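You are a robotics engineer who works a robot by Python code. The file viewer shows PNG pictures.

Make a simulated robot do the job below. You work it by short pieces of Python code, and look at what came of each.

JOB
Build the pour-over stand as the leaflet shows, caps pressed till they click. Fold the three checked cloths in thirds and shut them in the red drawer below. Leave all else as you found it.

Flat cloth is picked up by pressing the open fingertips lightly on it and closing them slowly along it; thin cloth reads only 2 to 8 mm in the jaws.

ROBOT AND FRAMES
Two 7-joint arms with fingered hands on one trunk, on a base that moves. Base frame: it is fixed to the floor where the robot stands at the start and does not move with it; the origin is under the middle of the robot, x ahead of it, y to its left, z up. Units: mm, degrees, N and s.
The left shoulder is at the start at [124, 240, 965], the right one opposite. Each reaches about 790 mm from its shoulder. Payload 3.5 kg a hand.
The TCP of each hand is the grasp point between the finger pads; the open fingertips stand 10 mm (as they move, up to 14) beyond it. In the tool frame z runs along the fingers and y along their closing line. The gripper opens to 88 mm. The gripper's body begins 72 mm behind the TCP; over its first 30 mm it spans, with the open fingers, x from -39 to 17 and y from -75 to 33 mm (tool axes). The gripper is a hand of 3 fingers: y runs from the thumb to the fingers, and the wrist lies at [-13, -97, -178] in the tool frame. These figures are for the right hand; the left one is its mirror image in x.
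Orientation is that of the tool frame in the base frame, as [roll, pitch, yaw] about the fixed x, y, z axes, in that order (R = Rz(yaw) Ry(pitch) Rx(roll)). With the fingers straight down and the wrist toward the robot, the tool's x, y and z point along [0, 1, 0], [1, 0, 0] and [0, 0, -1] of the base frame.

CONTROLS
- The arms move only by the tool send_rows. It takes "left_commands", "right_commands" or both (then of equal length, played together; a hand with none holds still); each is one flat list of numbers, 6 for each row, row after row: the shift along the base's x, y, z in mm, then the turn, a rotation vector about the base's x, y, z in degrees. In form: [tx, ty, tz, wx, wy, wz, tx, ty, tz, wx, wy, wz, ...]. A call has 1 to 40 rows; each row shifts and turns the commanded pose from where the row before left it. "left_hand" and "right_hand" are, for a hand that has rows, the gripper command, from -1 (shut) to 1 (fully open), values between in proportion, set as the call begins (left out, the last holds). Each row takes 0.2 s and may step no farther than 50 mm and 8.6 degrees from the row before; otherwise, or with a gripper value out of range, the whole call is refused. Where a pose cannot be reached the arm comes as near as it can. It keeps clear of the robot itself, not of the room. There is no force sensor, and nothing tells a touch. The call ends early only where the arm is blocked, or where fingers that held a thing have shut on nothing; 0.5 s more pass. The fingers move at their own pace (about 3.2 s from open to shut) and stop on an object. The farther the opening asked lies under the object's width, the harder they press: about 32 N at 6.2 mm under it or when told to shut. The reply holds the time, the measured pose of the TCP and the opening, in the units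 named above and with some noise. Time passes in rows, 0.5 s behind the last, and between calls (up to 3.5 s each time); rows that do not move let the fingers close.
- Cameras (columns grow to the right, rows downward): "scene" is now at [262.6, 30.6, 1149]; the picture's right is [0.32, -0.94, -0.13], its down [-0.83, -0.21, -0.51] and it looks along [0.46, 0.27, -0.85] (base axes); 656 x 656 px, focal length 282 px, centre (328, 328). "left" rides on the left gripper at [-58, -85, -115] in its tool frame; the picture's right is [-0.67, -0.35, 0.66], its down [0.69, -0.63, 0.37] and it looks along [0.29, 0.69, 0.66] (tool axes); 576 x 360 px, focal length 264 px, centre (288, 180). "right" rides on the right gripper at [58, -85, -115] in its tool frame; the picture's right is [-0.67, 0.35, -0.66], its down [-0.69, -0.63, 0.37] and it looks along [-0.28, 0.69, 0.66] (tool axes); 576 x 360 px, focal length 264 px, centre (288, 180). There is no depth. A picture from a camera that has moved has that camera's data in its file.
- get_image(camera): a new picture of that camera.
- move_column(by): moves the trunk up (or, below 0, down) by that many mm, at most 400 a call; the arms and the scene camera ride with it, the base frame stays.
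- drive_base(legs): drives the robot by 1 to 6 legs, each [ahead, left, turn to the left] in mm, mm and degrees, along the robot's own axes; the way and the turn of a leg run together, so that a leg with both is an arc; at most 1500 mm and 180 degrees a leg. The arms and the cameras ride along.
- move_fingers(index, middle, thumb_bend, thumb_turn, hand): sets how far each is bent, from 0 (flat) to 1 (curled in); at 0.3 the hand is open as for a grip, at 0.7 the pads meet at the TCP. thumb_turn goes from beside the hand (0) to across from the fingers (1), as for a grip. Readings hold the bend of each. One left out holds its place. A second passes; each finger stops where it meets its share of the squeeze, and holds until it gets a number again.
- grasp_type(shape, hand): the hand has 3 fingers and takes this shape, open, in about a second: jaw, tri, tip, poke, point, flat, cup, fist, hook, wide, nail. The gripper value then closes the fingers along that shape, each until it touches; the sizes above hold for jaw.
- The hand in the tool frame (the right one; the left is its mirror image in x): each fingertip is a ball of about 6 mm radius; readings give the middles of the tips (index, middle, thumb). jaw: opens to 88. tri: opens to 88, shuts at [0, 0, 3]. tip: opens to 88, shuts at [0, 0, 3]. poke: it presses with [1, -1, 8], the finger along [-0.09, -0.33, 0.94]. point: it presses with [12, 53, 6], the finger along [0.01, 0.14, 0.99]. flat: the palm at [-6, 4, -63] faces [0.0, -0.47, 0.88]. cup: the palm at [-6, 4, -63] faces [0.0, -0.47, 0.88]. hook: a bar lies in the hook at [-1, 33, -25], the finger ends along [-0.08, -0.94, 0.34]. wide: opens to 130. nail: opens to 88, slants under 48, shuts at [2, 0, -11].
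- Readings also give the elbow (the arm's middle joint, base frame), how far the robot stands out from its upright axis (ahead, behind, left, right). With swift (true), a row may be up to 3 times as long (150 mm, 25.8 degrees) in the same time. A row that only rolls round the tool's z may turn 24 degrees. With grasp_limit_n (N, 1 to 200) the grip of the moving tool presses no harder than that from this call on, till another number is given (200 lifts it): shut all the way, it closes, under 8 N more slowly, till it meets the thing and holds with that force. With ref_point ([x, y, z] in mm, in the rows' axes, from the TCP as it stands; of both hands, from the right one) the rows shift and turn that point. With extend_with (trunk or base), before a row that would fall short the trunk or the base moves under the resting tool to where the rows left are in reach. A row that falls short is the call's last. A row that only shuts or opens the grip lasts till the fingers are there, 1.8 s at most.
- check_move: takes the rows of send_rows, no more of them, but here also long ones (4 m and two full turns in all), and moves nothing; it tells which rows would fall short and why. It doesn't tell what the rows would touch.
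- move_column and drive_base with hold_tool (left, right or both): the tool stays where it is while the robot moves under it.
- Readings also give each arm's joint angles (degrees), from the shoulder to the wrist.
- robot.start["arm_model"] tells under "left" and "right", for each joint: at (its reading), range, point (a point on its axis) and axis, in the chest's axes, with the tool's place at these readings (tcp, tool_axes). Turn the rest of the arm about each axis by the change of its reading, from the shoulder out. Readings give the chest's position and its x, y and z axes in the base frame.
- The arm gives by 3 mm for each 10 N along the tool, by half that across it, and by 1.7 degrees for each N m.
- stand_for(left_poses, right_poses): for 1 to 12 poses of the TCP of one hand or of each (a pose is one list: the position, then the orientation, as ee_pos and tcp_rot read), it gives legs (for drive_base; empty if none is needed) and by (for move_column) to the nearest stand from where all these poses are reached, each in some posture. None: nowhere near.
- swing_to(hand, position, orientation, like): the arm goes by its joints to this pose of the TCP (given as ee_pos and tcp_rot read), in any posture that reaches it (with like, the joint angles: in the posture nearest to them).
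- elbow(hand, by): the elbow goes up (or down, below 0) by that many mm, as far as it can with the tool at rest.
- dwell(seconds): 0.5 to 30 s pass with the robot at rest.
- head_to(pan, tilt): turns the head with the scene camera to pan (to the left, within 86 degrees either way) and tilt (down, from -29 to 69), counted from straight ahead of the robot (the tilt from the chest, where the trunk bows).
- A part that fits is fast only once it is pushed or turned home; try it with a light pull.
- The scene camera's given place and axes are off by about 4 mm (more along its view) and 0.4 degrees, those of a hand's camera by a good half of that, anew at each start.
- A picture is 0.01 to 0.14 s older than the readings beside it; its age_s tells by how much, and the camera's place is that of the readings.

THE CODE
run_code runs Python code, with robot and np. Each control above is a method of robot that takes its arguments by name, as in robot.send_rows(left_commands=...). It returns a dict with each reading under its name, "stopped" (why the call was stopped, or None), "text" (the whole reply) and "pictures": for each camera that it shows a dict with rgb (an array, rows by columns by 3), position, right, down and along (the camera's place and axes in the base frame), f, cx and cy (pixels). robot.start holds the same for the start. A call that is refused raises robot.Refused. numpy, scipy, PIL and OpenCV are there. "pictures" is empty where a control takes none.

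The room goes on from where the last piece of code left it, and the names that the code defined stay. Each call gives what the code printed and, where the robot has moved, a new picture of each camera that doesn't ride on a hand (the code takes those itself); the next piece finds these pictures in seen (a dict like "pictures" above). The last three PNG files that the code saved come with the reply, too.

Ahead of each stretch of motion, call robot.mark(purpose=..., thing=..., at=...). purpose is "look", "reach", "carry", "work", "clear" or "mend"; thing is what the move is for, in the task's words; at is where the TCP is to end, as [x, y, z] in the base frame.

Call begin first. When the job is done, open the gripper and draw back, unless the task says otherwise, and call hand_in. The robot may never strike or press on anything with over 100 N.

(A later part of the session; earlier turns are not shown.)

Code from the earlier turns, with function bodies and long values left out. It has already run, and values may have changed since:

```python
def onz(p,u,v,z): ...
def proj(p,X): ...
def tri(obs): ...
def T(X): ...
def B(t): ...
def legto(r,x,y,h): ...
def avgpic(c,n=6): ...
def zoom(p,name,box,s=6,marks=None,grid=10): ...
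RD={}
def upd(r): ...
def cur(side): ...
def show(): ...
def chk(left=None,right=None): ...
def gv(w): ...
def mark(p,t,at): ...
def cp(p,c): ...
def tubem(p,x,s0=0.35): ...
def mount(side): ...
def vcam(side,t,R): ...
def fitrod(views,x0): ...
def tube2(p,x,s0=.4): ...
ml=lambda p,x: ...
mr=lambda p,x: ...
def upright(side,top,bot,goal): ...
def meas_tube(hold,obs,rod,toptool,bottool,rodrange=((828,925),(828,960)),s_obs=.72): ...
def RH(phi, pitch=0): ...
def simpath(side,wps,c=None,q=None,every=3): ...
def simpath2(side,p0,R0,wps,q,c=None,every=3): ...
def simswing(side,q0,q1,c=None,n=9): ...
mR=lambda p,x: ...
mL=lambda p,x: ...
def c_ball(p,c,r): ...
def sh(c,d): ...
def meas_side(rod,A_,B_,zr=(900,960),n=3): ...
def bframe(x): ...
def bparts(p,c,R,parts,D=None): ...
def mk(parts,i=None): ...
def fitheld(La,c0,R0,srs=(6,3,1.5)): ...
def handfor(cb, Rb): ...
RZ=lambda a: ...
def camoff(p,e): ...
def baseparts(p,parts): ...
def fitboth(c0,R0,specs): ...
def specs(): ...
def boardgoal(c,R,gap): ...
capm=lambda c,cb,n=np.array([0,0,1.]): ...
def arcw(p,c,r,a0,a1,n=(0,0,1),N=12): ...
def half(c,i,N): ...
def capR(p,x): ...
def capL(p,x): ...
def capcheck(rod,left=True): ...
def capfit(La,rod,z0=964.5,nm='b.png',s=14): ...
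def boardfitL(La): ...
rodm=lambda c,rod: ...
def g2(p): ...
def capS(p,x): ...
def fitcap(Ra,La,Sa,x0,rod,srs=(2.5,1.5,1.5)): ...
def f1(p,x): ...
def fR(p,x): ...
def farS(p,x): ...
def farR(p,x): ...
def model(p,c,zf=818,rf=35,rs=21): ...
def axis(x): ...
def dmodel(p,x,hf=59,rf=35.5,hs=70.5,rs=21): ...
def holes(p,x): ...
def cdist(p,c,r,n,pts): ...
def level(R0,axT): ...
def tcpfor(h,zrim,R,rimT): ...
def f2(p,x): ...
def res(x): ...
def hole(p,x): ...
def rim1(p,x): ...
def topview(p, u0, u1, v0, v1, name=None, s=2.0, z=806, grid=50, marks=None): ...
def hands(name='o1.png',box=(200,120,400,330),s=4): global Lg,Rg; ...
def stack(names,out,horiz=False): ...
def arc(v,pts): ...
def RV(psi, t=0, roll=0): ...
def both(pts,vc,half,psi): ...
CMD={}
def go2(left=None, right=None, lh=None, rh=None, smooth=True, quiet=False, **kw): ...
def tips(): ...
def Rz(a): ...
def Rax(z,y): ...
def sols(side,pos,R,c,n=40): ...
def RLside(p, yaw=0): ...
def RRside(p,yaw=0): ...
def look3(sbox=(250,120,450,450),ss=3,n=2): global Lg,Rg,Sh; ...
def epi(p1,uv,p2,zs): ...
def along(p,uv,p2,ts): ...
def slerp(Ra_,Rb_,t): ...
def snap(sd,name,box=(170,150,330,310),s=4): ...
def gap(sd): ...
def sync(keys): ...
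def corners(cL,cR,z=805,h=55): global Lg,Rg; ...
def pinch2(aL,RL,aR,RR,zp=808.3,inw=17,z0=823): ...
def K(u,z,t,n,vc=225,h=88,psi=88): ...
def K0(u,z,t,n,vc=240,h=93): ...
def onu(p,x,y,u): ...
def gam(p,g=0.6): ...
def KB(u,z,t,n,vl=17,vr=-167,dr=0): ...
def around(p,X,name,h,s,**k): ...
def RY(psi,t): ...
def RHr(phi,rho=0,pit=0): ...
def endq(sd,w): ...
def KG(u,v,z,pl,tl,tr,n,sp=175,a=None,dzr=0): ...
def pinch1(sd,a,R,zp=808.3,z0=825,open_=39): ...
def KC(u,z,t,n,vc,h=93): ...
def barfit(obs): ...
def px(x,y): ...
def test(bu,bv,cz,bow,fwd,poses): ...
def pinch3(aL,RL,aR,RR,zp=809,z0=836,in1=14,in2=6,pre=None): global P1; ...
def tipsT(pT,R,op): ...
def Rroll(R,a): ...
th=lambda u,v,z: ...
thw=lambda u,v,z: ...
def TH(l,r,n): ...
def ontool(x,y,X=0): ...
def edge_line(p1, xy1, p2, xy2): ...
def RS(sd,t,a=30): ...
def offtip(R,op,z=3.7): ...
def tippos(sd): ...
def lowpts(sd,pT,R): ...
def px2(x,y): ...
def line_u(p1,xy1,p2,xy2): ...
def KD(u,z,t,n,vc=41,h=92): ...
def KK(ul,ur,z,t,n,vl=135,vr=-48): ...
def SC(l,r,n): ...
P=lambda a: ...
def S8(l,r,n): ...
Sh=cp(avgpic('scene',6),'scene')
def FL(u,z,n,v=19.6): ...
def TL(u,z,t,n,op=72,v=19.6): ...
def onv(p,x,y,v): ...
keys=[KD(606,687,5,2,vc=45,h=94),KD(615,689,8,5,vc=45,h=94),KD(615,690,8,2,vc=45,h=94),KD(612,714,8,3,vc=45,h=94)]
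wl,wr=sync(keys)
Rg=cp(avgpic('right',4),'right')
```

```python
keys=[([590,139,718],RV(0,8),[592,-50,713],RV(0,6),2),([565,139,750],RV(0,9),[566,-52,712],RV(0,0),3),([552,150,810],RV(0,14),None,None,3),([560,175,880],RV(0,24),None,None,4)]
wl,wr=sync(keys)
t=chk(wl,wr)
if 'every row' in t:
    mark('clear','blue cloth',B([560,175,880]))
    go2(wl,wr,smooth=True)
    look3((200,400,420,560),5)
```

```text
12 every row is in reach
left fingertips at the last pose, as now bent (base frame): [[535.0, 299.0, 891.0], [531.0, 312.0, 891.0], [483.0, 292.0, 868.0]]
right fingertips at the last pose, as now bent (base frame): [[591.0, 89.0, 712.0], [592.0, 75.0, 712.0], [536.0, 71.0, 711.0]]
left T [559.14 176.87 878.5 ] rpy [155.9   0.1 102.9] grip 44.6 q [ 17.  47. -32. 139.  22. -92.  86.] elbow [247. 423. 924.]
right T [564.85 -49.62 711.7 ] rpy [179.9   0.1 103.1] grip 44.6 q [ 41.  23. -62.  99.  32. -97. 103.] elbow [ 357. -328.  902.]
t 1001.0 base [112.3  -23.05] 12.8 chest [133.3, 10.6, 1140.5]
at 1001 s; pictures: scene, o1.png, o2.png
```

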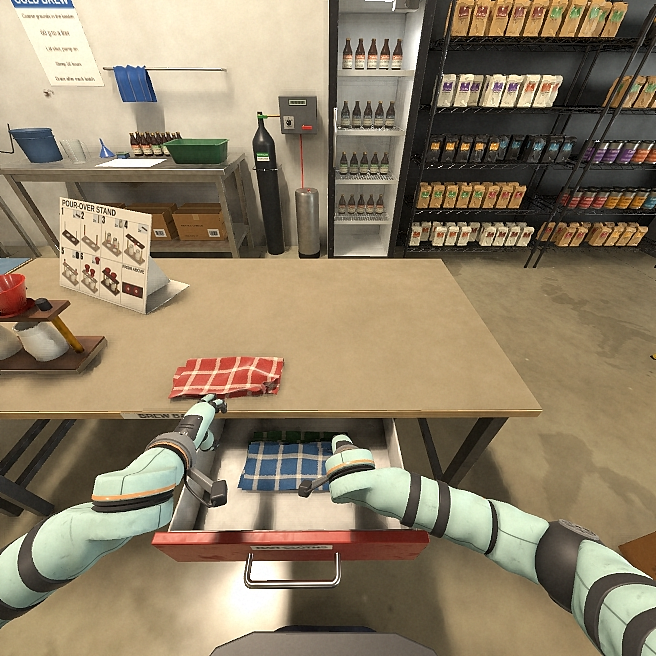

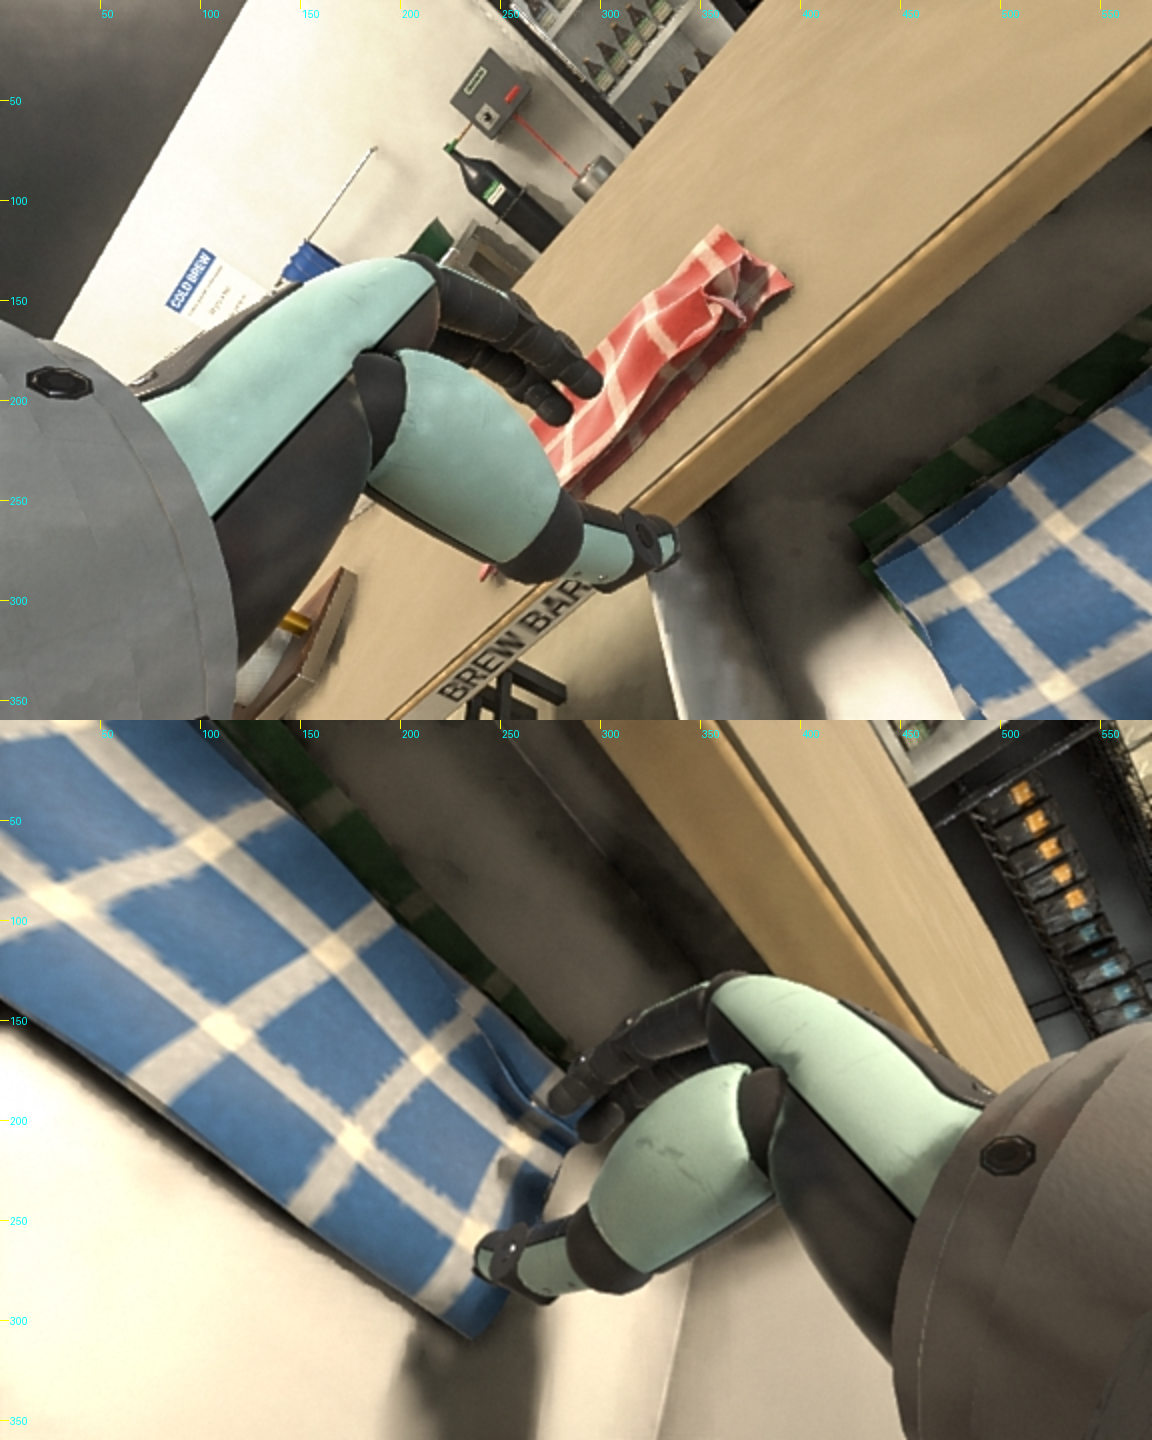

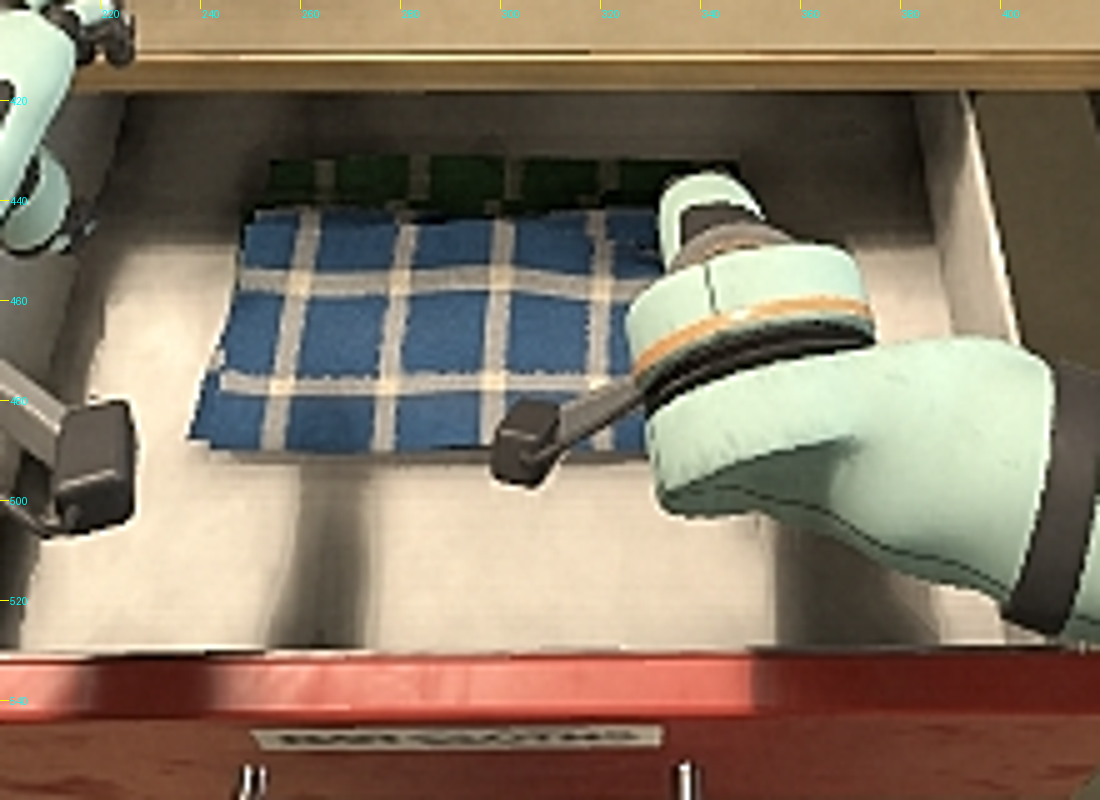

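```python
R0=Rg0=None
Rg=cp(avgpic('right',4),'right')
zoom(gam(Rg,0.55),'o2.png',(200,120,330,320),7,grid=20)
for xy in [(238,150),(250,172),(265,192),(285,208),(283,213),(270,255),(236,308),(262,210),(213,168),(235,258)]:
    print(xy,[T(onz(Rg,*xy,z)).round(0).tolist() for z in (672,680,688)])
for a,b in [((213,168),(320,458.5)),((178,210),(319.5,477)),((165,117),(299.5,455.5)),((110,153),(299,476))]:
    X,e=tri([(Rg,*a),(Sh,*b)]);print(T(X).round(0),e)
```

```text
(238, 150) [[626.0, -9.0, 672.0], [619.0, -8.0, 680.0], [611.0, -7.0, 688.0]]
(250, 172) [[618.0, -28.0, 672.0], [611.0, -26.0, 680.0], [604.0, -24.0, 688.0]]
(265, 192) [[614.0, -48.0, 672.0], [607.0, -45.0, 680.0], [600.0, -42.0, 688.0]]
(285, 208) [[617.0, -70.0, 672.0], [610.0, -66.0, 680.0], [603.0, -62.0, 688.0]]
(283, 213) [[611.0, -71.0, 672.0], [604.0, -67.0, 680.0], [598.0, -63.0, 688.0]]
(270, 255) [[573.0, -77.0, 672.0], [568.0, -72.0, 680.0], [563.0, -68.0, 688.0]]
(236, 308) [[529.0, -71.0, 672.0], [527.0, -67.0, 680.0], [524.0, -63.0, 688.0]]
(262, 210) [[599.0, -53.0, 672.0], [592.0, -50.0, 680.0], [586.0, -47.0, 688.0]]
(213, 168) [[596.0, -4.0, 672.0], [590.0, -3.0, 680.0], [584.0, -3.0, 688.0]]
(235, 258) [[554.0, -54.0, 672.0], [550.0, -51.0, 680.0], [546.0, -47.0, 688.0]]
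[596.  -4. 672.] [[-0.0, -0.1], [0.0, 0.0]]
[548.  -4. 685.] [[0.0, -0.4], [0.1, 0.1]]
[610.  46. 659.] [[-1.4, -0.7], [0.4, -0.2]]
[557.  44. 668.] [[0.7, -0.1], [-0.1, 0.1]]
at 1001 s; pictures: o2.png
```

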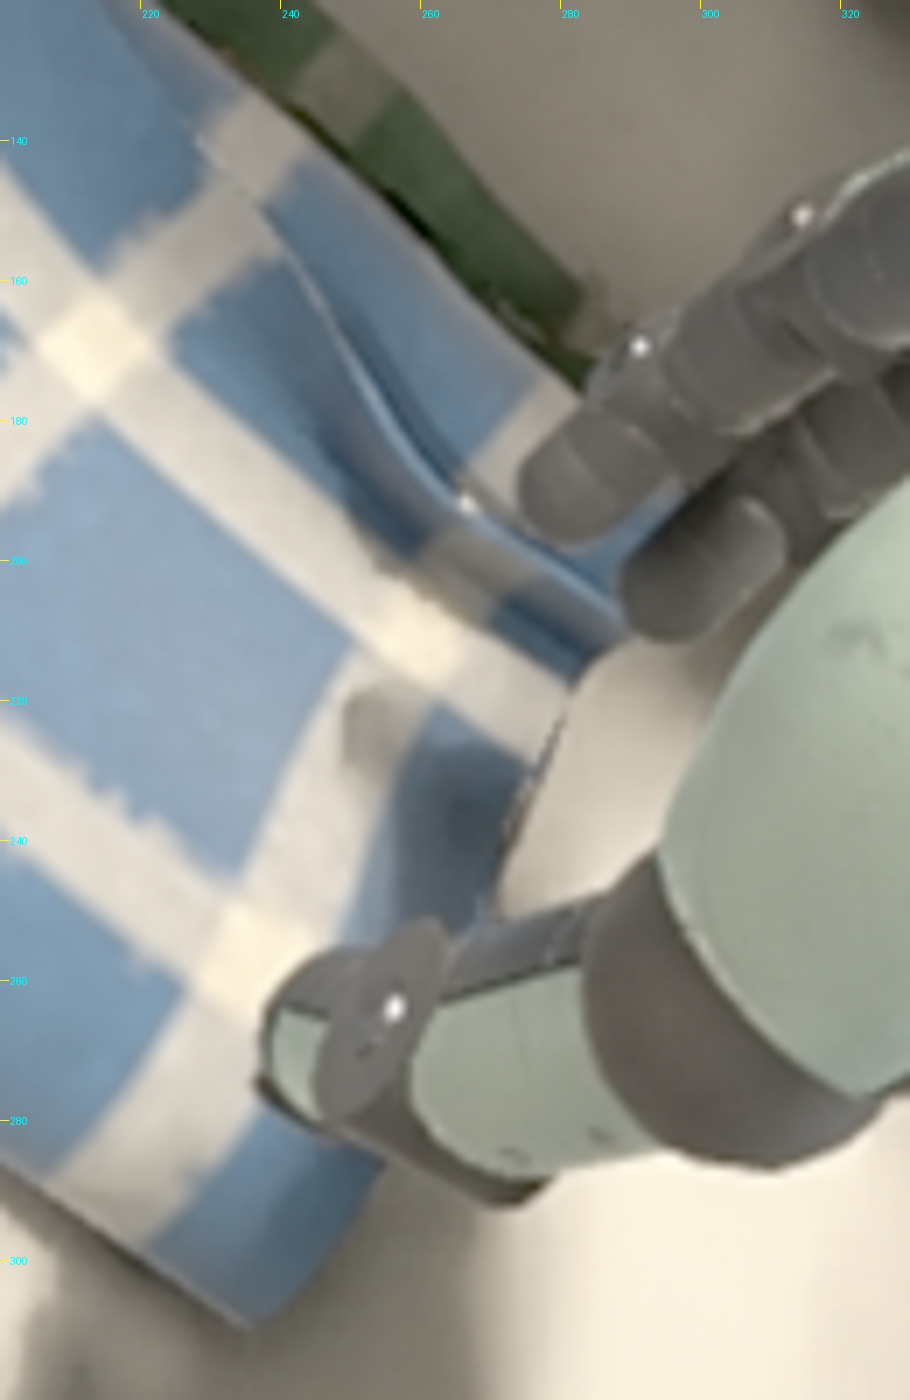

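```python
def FR(u,z,t,n,v=-52,op=44):
    R=RV(0,t);return (None,None,np.array([u,v,z])-T(R@np.array([0,op/2+6,3.0])),R,n)
keys=[FR(586,694,-5,2),FR(588,682,-6,2),FR(620,681,-6,4),FR(621,696,-2,2)]
wl,wr=sync(keys)
t=chk(None,wr)
if 'every row' in t:
    mark('work','blue cloth',B([592,-52,684]))
    go2(None,wr,smooth=False,quiet=True);print(tippos('right'))
    wl,wr=sync([(None,None,[570,-55,745],RV(0,7),3),(None,None,[552,-70,810],RV(0,14),4),(None,None,[560,-95,880],RV(0,24),4)])
    mark('clear','blue cloth',B([560,-95,880]))
    go2(None,wr,smooth=True)
    look3((200,400,420,560),5)
```

```text
10 every row is in reach
right fingertips at the last pose, as now bent (base frame): [[615.0, 94.0, 696.0], [619.0, 81.0, 696.0], [561.0, 77.0, 698.0]]
[array([619.8, -44.5, 695.7]), array([619.5, -59.3, 696.3]), array([562.1, -50.9, 697.9])]
left T [558.99 177.11 878.8 ] rpy [155.9   0.2 102.8] grip 44.6 q [ 17.  47. -31. 140.  22. -92.  86.] elbow [248. 424. 923.]
right T [559.16 -93.06 879.7 ] rpy [156.2  -0.1 103.1] grip 44.6 q [  38.   30.  -54.  131.   24. -118.  106.] elbow [ 344. -372.  908.]
t 1006.2 base [112.3  -23.05] 12.8 chest [133.5, 10.3, 1139.6]
at 1006 s; pictures: scene, o1.png, o2.png
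```

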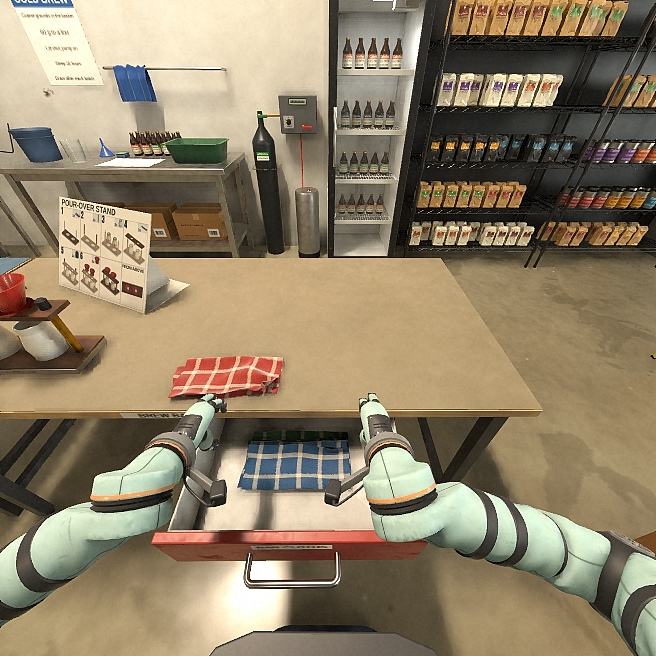

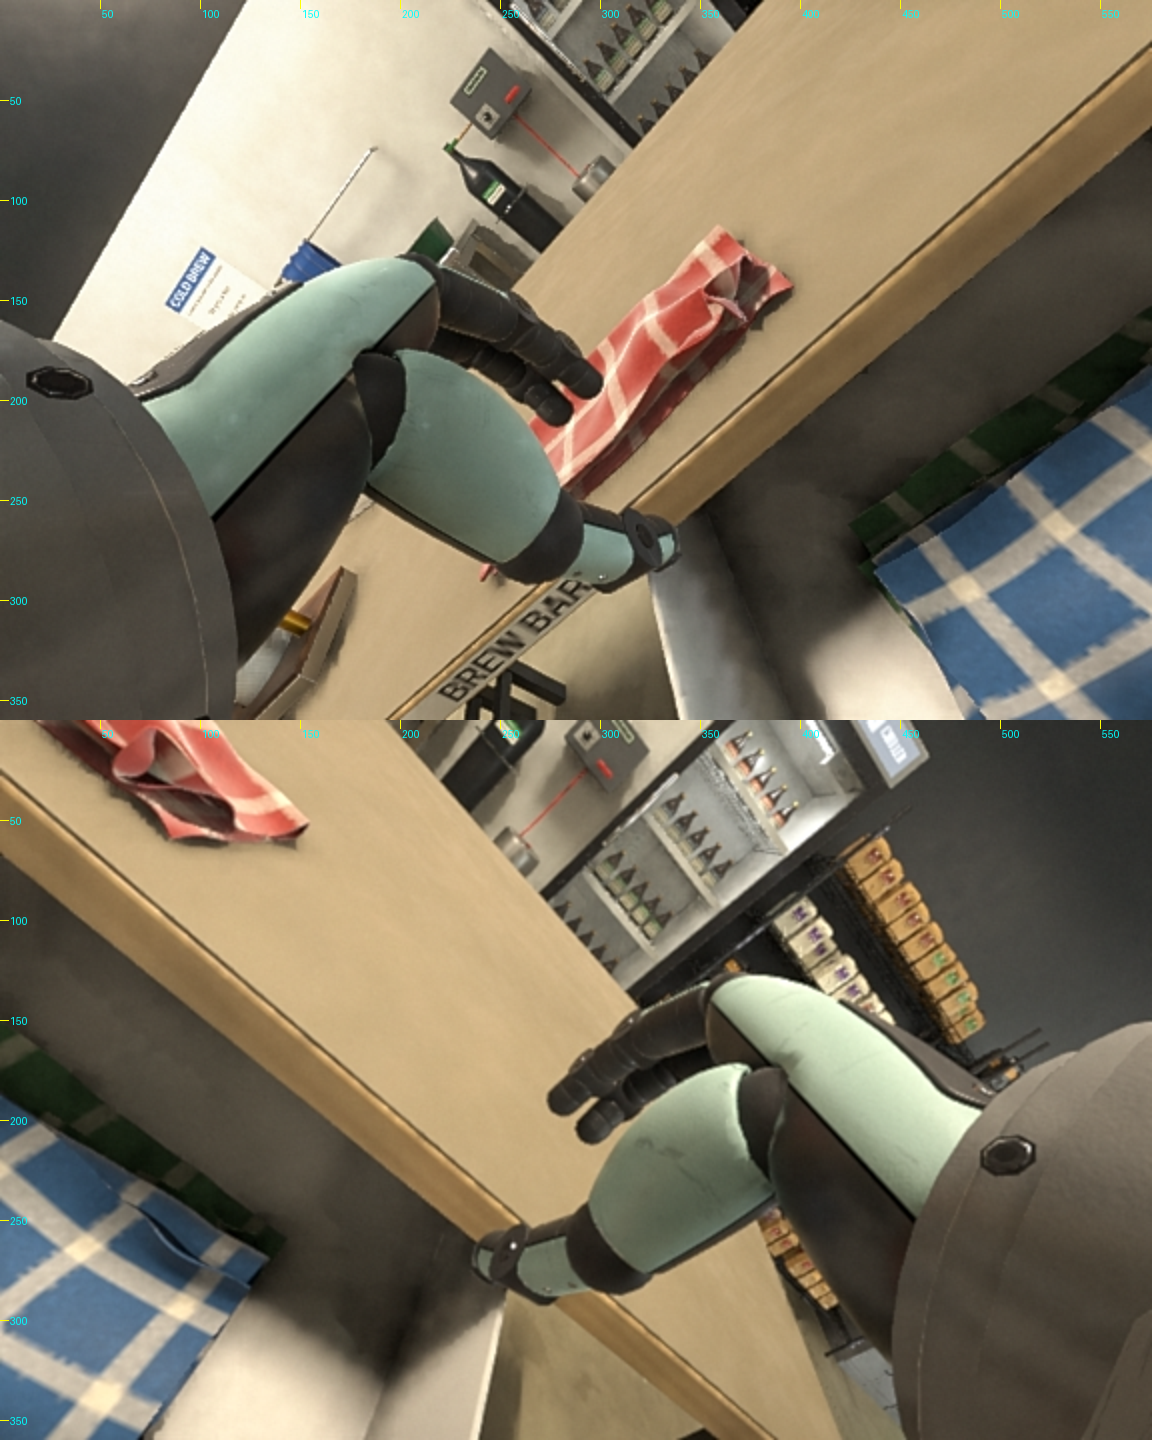

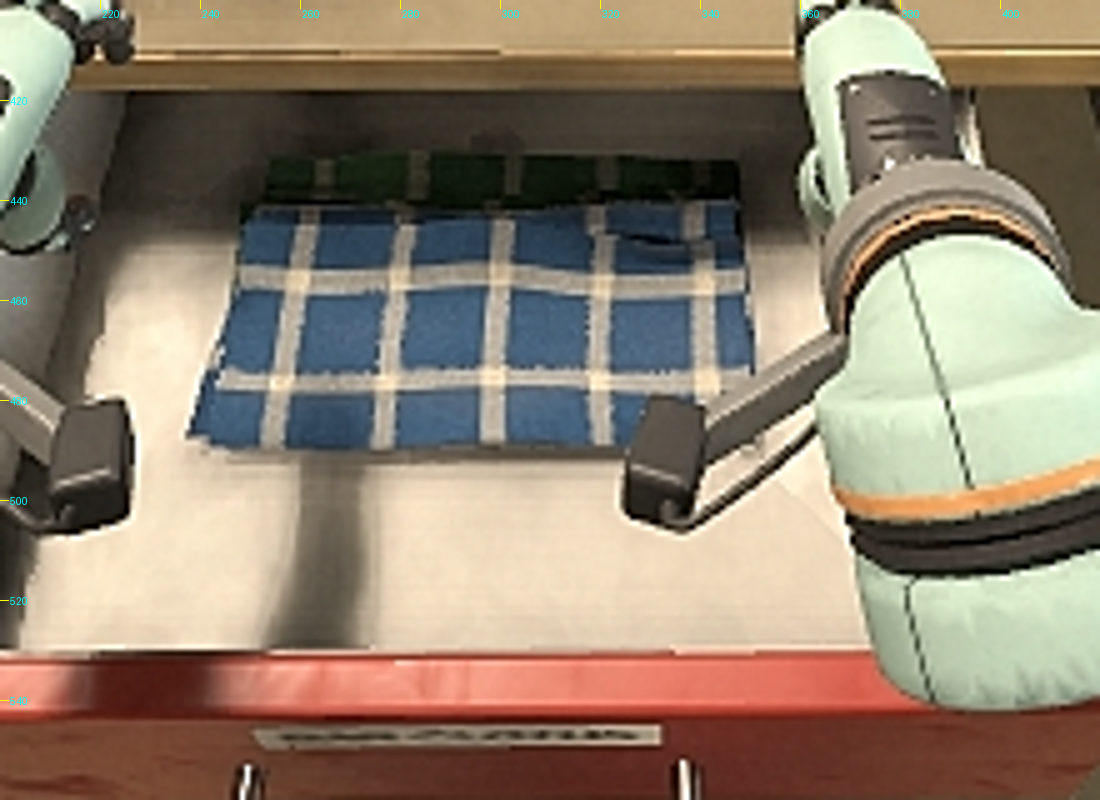

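```python
Sh=cp(avgpic('scene',6),'scene');Lg=cp(avgpic('left',4),'left');Rg=cp(avgpic('right',4),'right')
zoom(Sh,'o1.png',(160,345,300,410),9,grid=10)
zoom(gam(Lg,0.8),'o2.png',(280,100,410,240),8,grid=10)
zoom(gam(Rg,0.8),'o3.png',(20,0,170,80),8,grid=10)
RL0,RR0,RS0=Lg,Rg,Sh
```

```text
at 1006 s; pictures: o1.png, o2.png, o3.png
```

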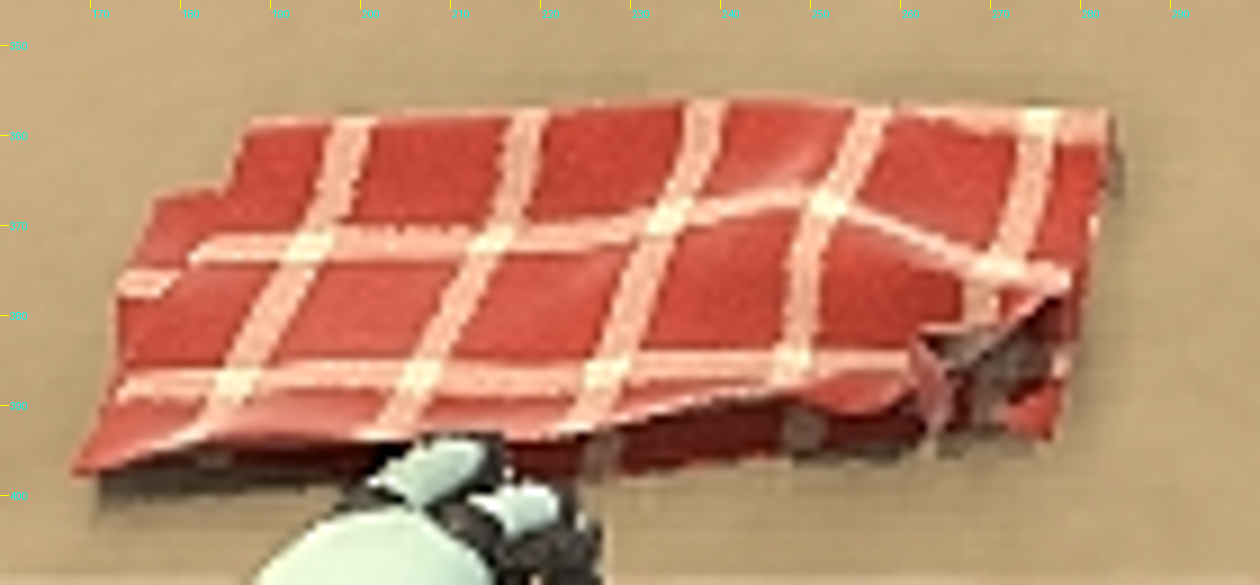

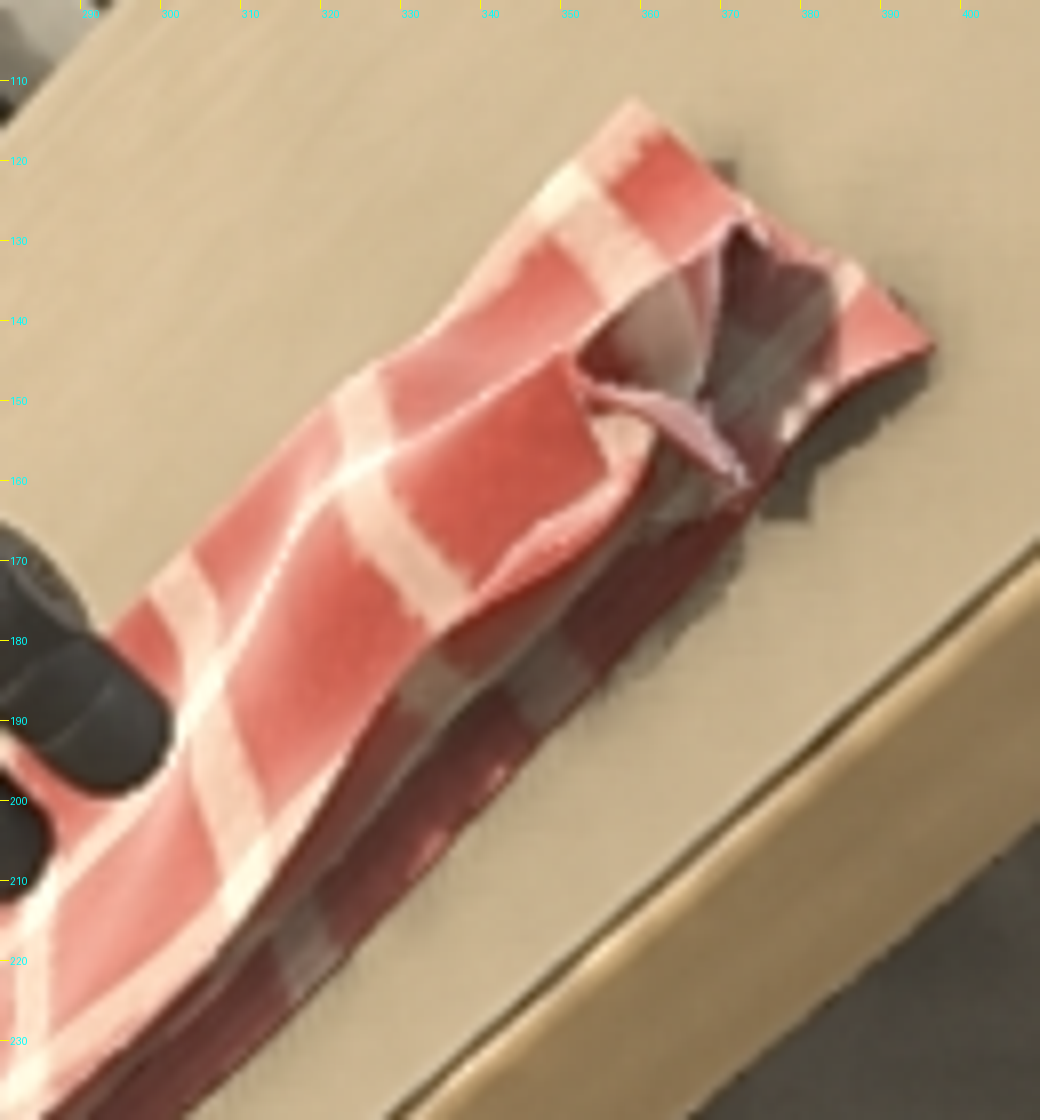

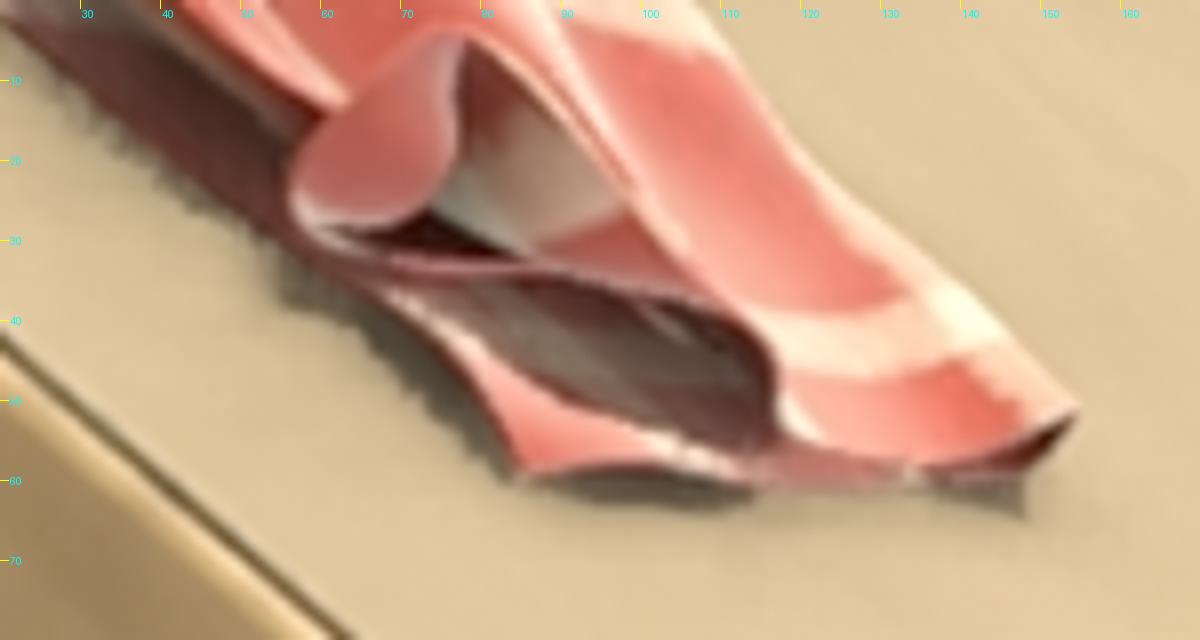

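```python
pts=dict(A=[(80,4),(352,145),(262,381.5)],Bq=[(57,25),(373,160),(264,392.5)],C=[(113,41),(372,128),(278,376)],D=[(85,59),(397,143),(277,394)],E=[(155,51),(359,112),(283,357.5)],F=[(74,26),(366,150),None],G=[(62,13),(361,153),None],H=[None,(336,177),(248,386)],I=[None,(326,158),(252,368)],J=[None,(310,210),(227.5,386.5)],K=[None,(349,190),(249,395)],L=[None,(319,222),(226.5,398)])
for k,v in pts.items():
    obs=[(p,*q) for p,q in zip((Rg,Lg,Sh),v) if q]
    X,e=tri(obs);print(k,T(X).round(0),e)
for nm,xy,z in [('nearleft',(168,397.5),812),('farleft',(187,358.5),812),('innerleft',(177,367.5),806),('far1',(218,357.5),812),('far2',(257,356.5),812),('s1',(186,388),812),('s2',(206.5,387),812),('crease1',(184,392.5),815),('crease2',(204,393.5),815)]:
    print(nm,T(onz(Sh,*xy,z)).round(0))
topview(Sh,650,820,70,380,'o1.png',s=4,z=808,grid=20)
```

```text
A [699. 129. 832.] [[-0.8, -0.2], [-0.1, -0.1], [0.2, -0.1]]
Bq [684. 125. 810.] [[0.4, 0.1], [-0.3, 0.2], [0.1, 0.1]]
C [724. 101. 818.] [[3.6, 2.0], [0.1, -0.3], [-1.4, 0.7]]
D [686.  96. 803.] [[0.0, -0.8], [1.0, 0.5], [0.0, -0.2]]
E [789.  93. 818.] [[-0.3, -0.7], [0.9, 0.1], [0.0, -0.3]]
F [698. 123. 815.] [[1.4, -1.2], [1.1, 1.1]]
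G [687. 128. 821.] [[1.5, -1.3], [1.2, 1.1]]
H [697. 165. 818.] [[0.9, -0.4], [-0.4, -0.1]]
I [749. 164. 822.] [[0.0, -0.0], [-0.0, -0.0]]
J [703. 217. 807.] [[0.5, -0.4], [-0.4, -0.0]]
K [683. 163. 803.] [[1.6, -0.7], [-0.8, -0.2]]
L [672. 210. 806.] [[0.4, -0.3], [-0.2, -0.0]]
nearleft [668. 340. 812.]
farleft [789. 343. 812.]
innerleft [764. 361. 806.]
far1 [793. 264. 812.]
far2 [797. 163. 812.]
s1 [695. 310. 812.]
s2 [698. 263. 812.]
crease1 [680. 307. 815.]
crease2 [677. 261. 815.]
at 1006 s; pictures: o1.png
```

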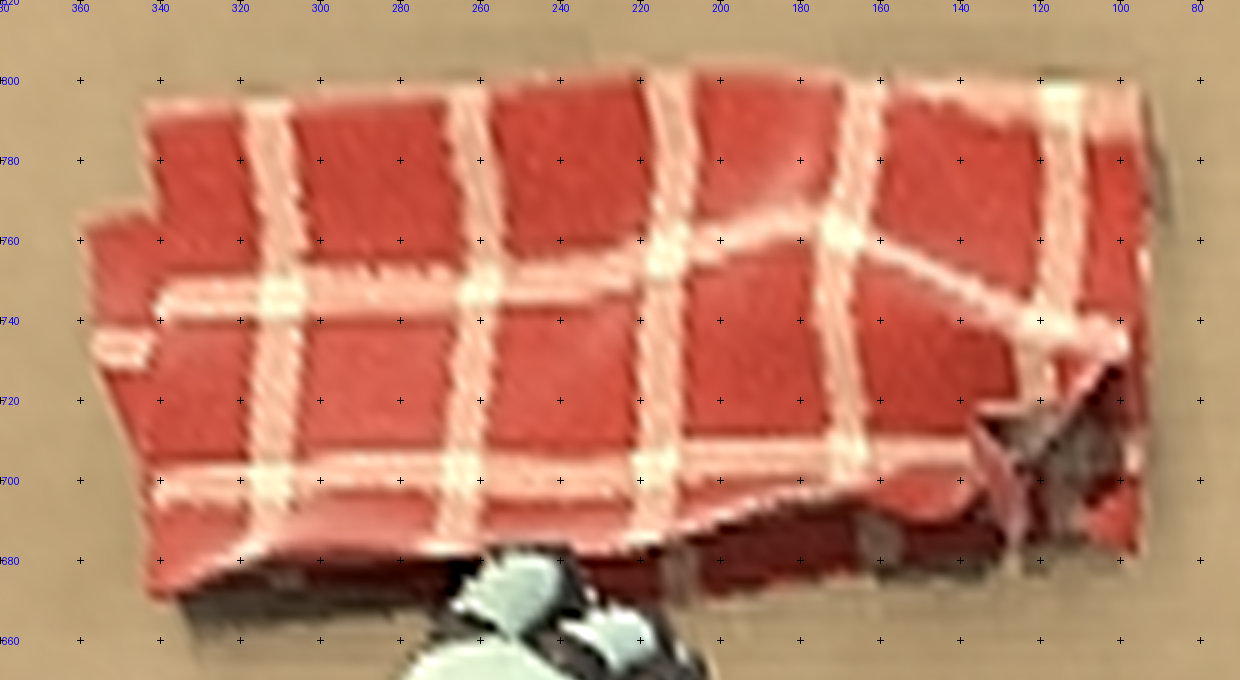

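```python
for sd in('left','right'):
    print(sd,[j['range'] for j in robot.start['arm_model'][sd]['joints']] if 'joints' in robot.start['arm_model'][sd] else robot.start['arm_model'][sd].keys())
def TP(u,v,z,t,op): R=RV(0,t);return np.array([u,v,z])-T(R@np.array([0,-op/2-6,3.0])),R
def K2(l,r,t,op,n):
    a,R=TP(*l,t,op) if l is not None else (None,None);b,R2=TP(*r,t,op) if r is not None else (None,None);return (a,R,b,R2,n)
keys=[K2((690,305,850),(690,158,850),25,56,8),K2((708,305,808),(700,158,811),25,56,3),K2((708,305,808),(700,90,811),25,56,3),K2((658,310,808),(657,130,808),32,56,4),K2((600,313,815),(600,127,815),44,72,3),K2((610,313,765),(610,127,765),50,72,3),K2((637,313,768),(637,127,768),52,72,3),K2((635,313,796),(635,127,796),55,72,3)]
wl,wr=sync(keys)
t=chk(wl,wr)
for sd,w in(('left',wl),('right',wr)):
    simpath2(sd,*cur(sd),w,np.array(RD[sd+'_joint angles']))
```

```text
left dict_keys(['at', 'range', 'point', 'axis', 'slides', 'tcp', 'tool_axes'])
right dict_keys(['at', 'range', 'point', 'axis', 'slides', 'tcp', 'tool_axes'])
30 right hand would fall short: row 11 (row 11: the arm would meet the robot's body; short by 9.0 mm and 0.0 degrees; another posture of the arm reaches the last pose; with extend_with the robot looks for a place from which the rows are in reach)
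left fingertips at the last pose, as now bent (base frame): [[588.0, 453.0, 853.0], [584.0, 467.0, 853.0], [554.0, 450.0, 807.0]]
right fingertips at the last pose, as now bent (base frame): [[627.0, 281.0, 853.0], [630.0, 268.0, 853.0], [596.0, 269.0, 806.0]]
0 [559. 177. 879.] [ 17.  47. -31. 139.  22. -91.  85.] 0.0 elb [248. 424. 924.] wr [ 398.  191. 1002.]
3 [619. 225. 874.] [ 21.  54. -27. 127.  25. -75.  81.] 0.0 elb [265. 448. 958.] wr [457. 239. 996.]
6 [679. 273. 870.] [ 27.  58. -27. 112.  28. -60.  73.] 0.0 elb [286. 457. 983.] wr [517. 286. 991.]
9 [726. 305. 853.] [ 32.  57. -30.  98.  28. -48.  66.] 0.0 elb [308. 449. 988.] wr [563. 318. 973.]
12 [738. 305. 825.] [ 33.  54. -32.  92.  24. -44.  65.] 0.0 elb [315. 436. 975.] wr [575. 318. 945.]
15 [724. 306. 826.] [ 29.  54. -30.  95.  20. -43.  67.] 0.0 elb [299. 440. 969.] wr [558. 319. 941.]
18 [685. 310. 829.] [ 18.  53. -23. 104.   9. -41.  70.] 0.0 elb [251. 447. 951.] wr [509. 323. 928.]
21 [628. 313. 846.] [  0.  44. -10. 115. -14. -31.  73.] 0.0 elb [166. 426. 914.] wr [435. 326. 907.]
24 [635. 313. 799.] [ -1.  26.  -3. 102. -37. -10.  68.] 0.0 elb [151. 352. 863.] wr [436. 326. 839.]
27 [660. 313. 803.] [  3.  24.  -1.  98. -40.  -6.  67.] 0.0 elb [174. 339. 856.] wr [461. 326. 836.]
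30 [657. 313. 832.] [  2.  24.  -0. 102. -40.  -7.  67.] 0.0 elb [169. 343. 858.] wr [455. 326. 855.]
0 [559. -93. 880.] [  38.   31.  -54.  130.   25. -117.  106.] 0.0 elb [ 345. -372.  909.] wr [ 399. -106. 1003.]
3 [619.   1. 875.] [  51.   16.  -57.  107.   22. -112.  106.] 0.0 elb [ 396. -283.  925.] wr [458. -12. 997.]
6 [679.  95. 870.] [ 65.   2. -60.  76.  20. -98. 107.] 0.0 elb [ 427. -190.  973.] wr [517.  82. 991.]
9 [723. 158. 854.] [ 79. -14. -63.  38.  17. -75. 106.] 0.0 elb [ 417.  -98. 1027.] wr [560. 145. 974.]
12 [730. 135. 828.] [ 76. -11. -65.  40.  15. -73. 107.] 0.0 elb [ 420. -116. 1012.] wr [567. 123. 948.]
15 [718. 100. 828.] [ 69.  -1. -65.  58.  13. -82. 109.] 0.0 elb [ 429. -169.  985.] wr [552.  87. 943.]
18 [684. 130. 829.] [ 66.  -6. -68.  59.   7. -88. 115.] 0.0 elb [ 412. -150.  972.] wr [508. 117. 928.]
21 [628. 127. 846.] [  58.   -5.  -73.   73.   -5. -102.  123.] 0.0 elb [ 390. -168.  937.] wr [435. 114. 907.]
24 [635. 127. 799.] [ 57.  -8. -80.  58. -13. -97. 134.] 0.0 elb [ 376. -151.  932.] wr [436. 114. 839.]
27 [660. 127. 803.] [ 60. -10. -81.  51. -14. -93. 137.] 0.0 elb [ 382. -140.  944.] wr [461. 114. 836.]
30 [657. 127. 832.] [ 60.  -8. -80.  58. -15. -98. 135.] 0.0 elb [ 388. -150.  945.] wr [455. 114. 855.]
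at 1006 s; pictures: scene
```

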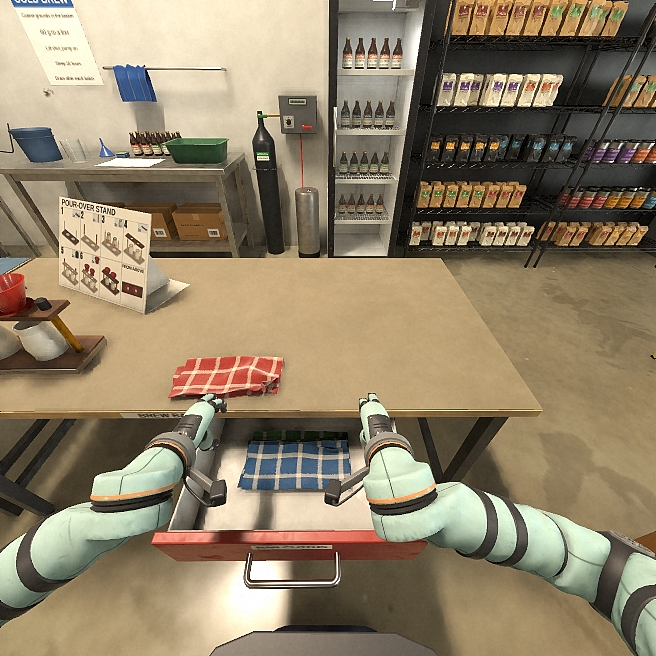

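```python
g=B([112,115,0]);leg=legto(RD,g[0],g[1],13.1);print(leg)
mark('reach','red cloth',B([559,315,879]))
r=upd(robot.drive_base(legs=[leg]));CMD.clear();print(r['stopped']);show()
Sh=cp(avgpic('scene',6),'scene');Lg=cp(avgpic('left',3),'left');Rg=cp(avgpic('right',3),'right')
topview(Sh,620,820,70,380,'o1.png',s=4,z=808,grid=20)
zoom(Lg,'a.png',(0,0,576,360),2,grid=50);zoom(Rg,'b.png',(0,0,576,360),2,grid=50);stack(['a.png','b.png'],'o2.png')
```

```text
[-0.659019200060431, 138.05121741735695, 0.29999999999999893]
None
left T [557.39 319.38 878.8 ] rpy [155.9   0.2 103.1] grip 44.6 q [ 17.  47. -31. 140.  22. -92.  86.] elbow [245. 564. 924.]
right T [558.61  49.27 880.  ] rpy [156.2  -0.1 103.3] grip 44.6 q [  38.   30.  -54.  131.   24. -118.  106.] elbow [ 345. -230.  908.]
t 1008.1 base [113.98 120.5 ] 13.3 chest [101.0, 146.7, 1139.6]
at 1008 s; pictures: scene, o1.png, o2.png
```

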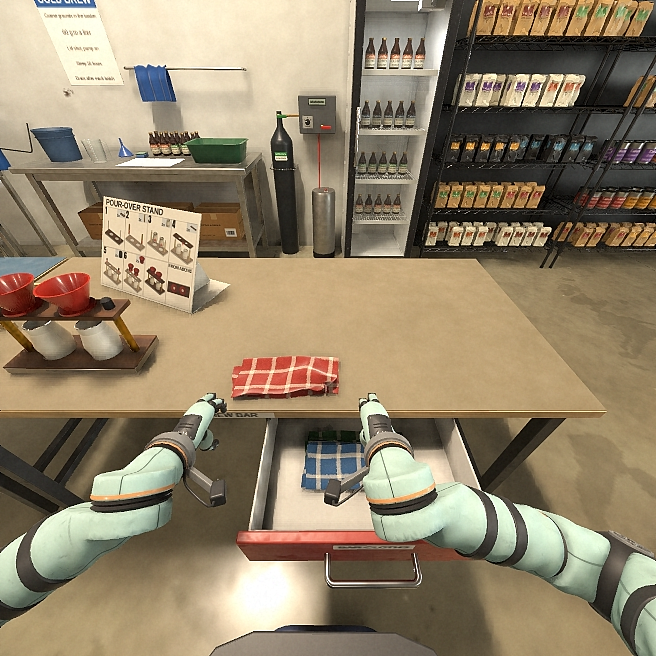

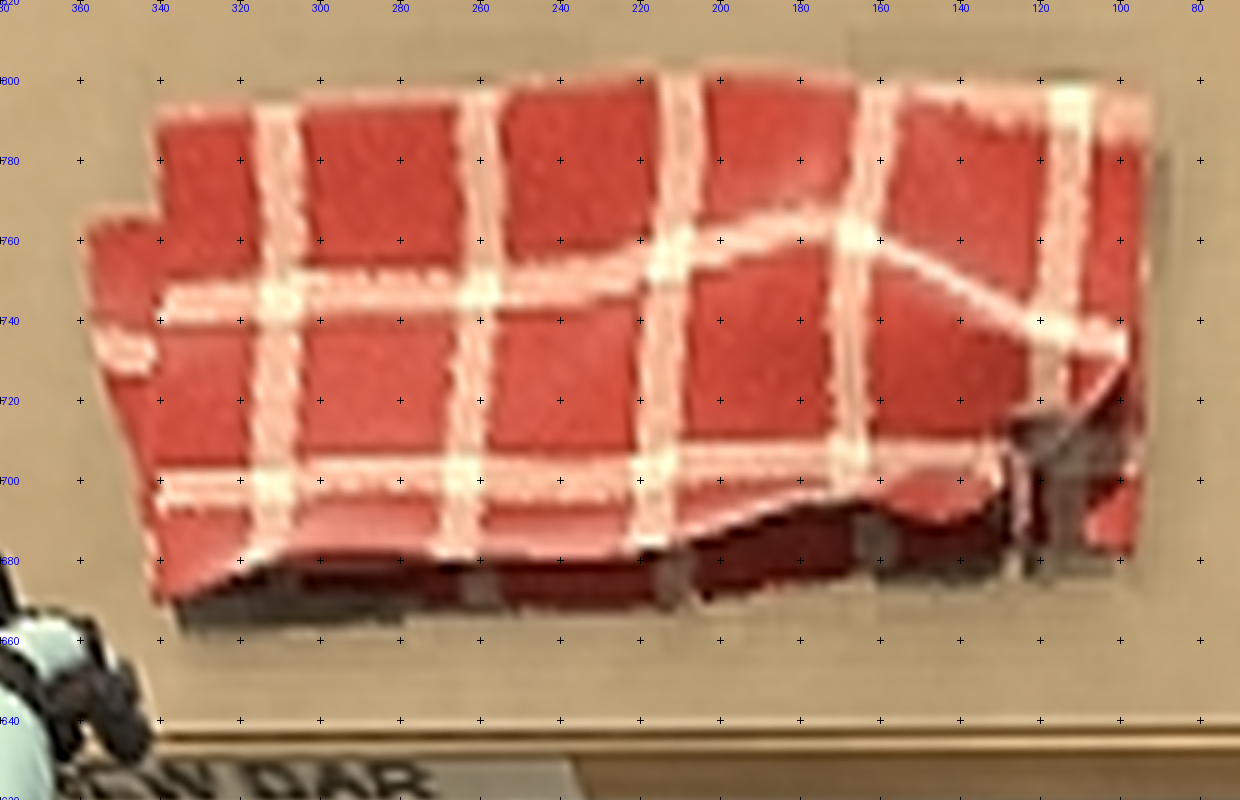

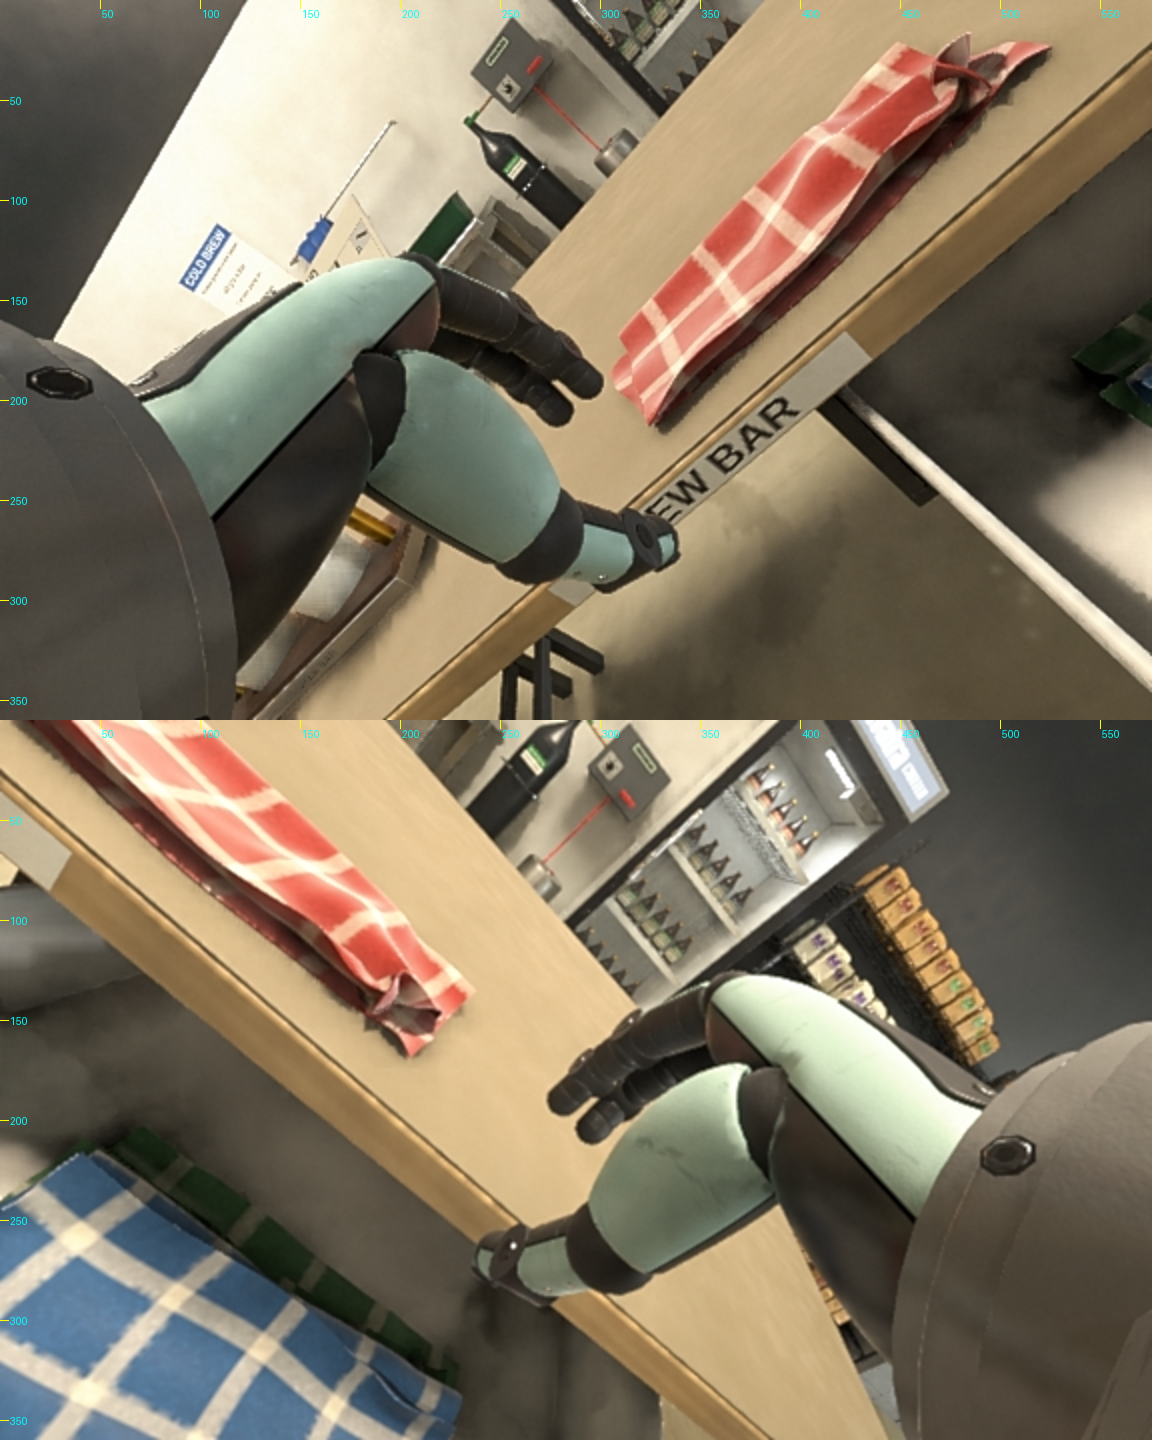

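```python
keys=[K2((640,318,862),(630,120,870),25,56,4),K2((706,318,828),(697,158,842),24,56,4)]
wl,wr=sync(keys)
t=chk(wl,wr)
if 'every row' in t:
    mark('reach','red cloth',B(TP(706,318,828,24,56)[0]))
    go2(wl,wr,lh=gv(56),rh=gv(56),smooth=True)
    print([tippos(s) for s in('left','right')])
    look3((210,335,370,425),7)
```

```text
8 every row is in reach
left fingertips at the last pose, as now bent (base frame): [[672.0, 478.0, 853.0], [669.0, 491.0, 854.0], [620.0, 471.0, 830.0]]
right fingertips at the last pose, as now bent (base frame): [[697.0, 329.0, 867.0], [700.0, 315.0, 867.0], [647.0, 312.0, 844.0]]
left T [735.63 318.05 844.4 ] rpy [155.8   0.3 103.1] grip 57.5 q [ 40.  40. -36.  99.  21. -67.  74.] elbow [353. 516. 944.]
right T [726.79 158.29 858.7 ] rpy [156.1  -0.1 103.1] grip 57.0 q [ 64.  14. -59.  81.  22. -89. 102.] elbow [ 441. -116.  976.]
t 1010.6 base [113.93 120.31] 13.3 chest [102.2, 147.3, 1139.4]
[[array([769.5, 313.4, 855.1]), array([767.4, 326.7, 855.7]), array([704.9, 317.9, 827.6])], [array([760. , 163.9, 869.6]), array([759.2, 149.3, 869.7]), array([696.2, 158.2, 842. ])]]
at 1011 s; pictures: scene, o1.png, o2.png
```

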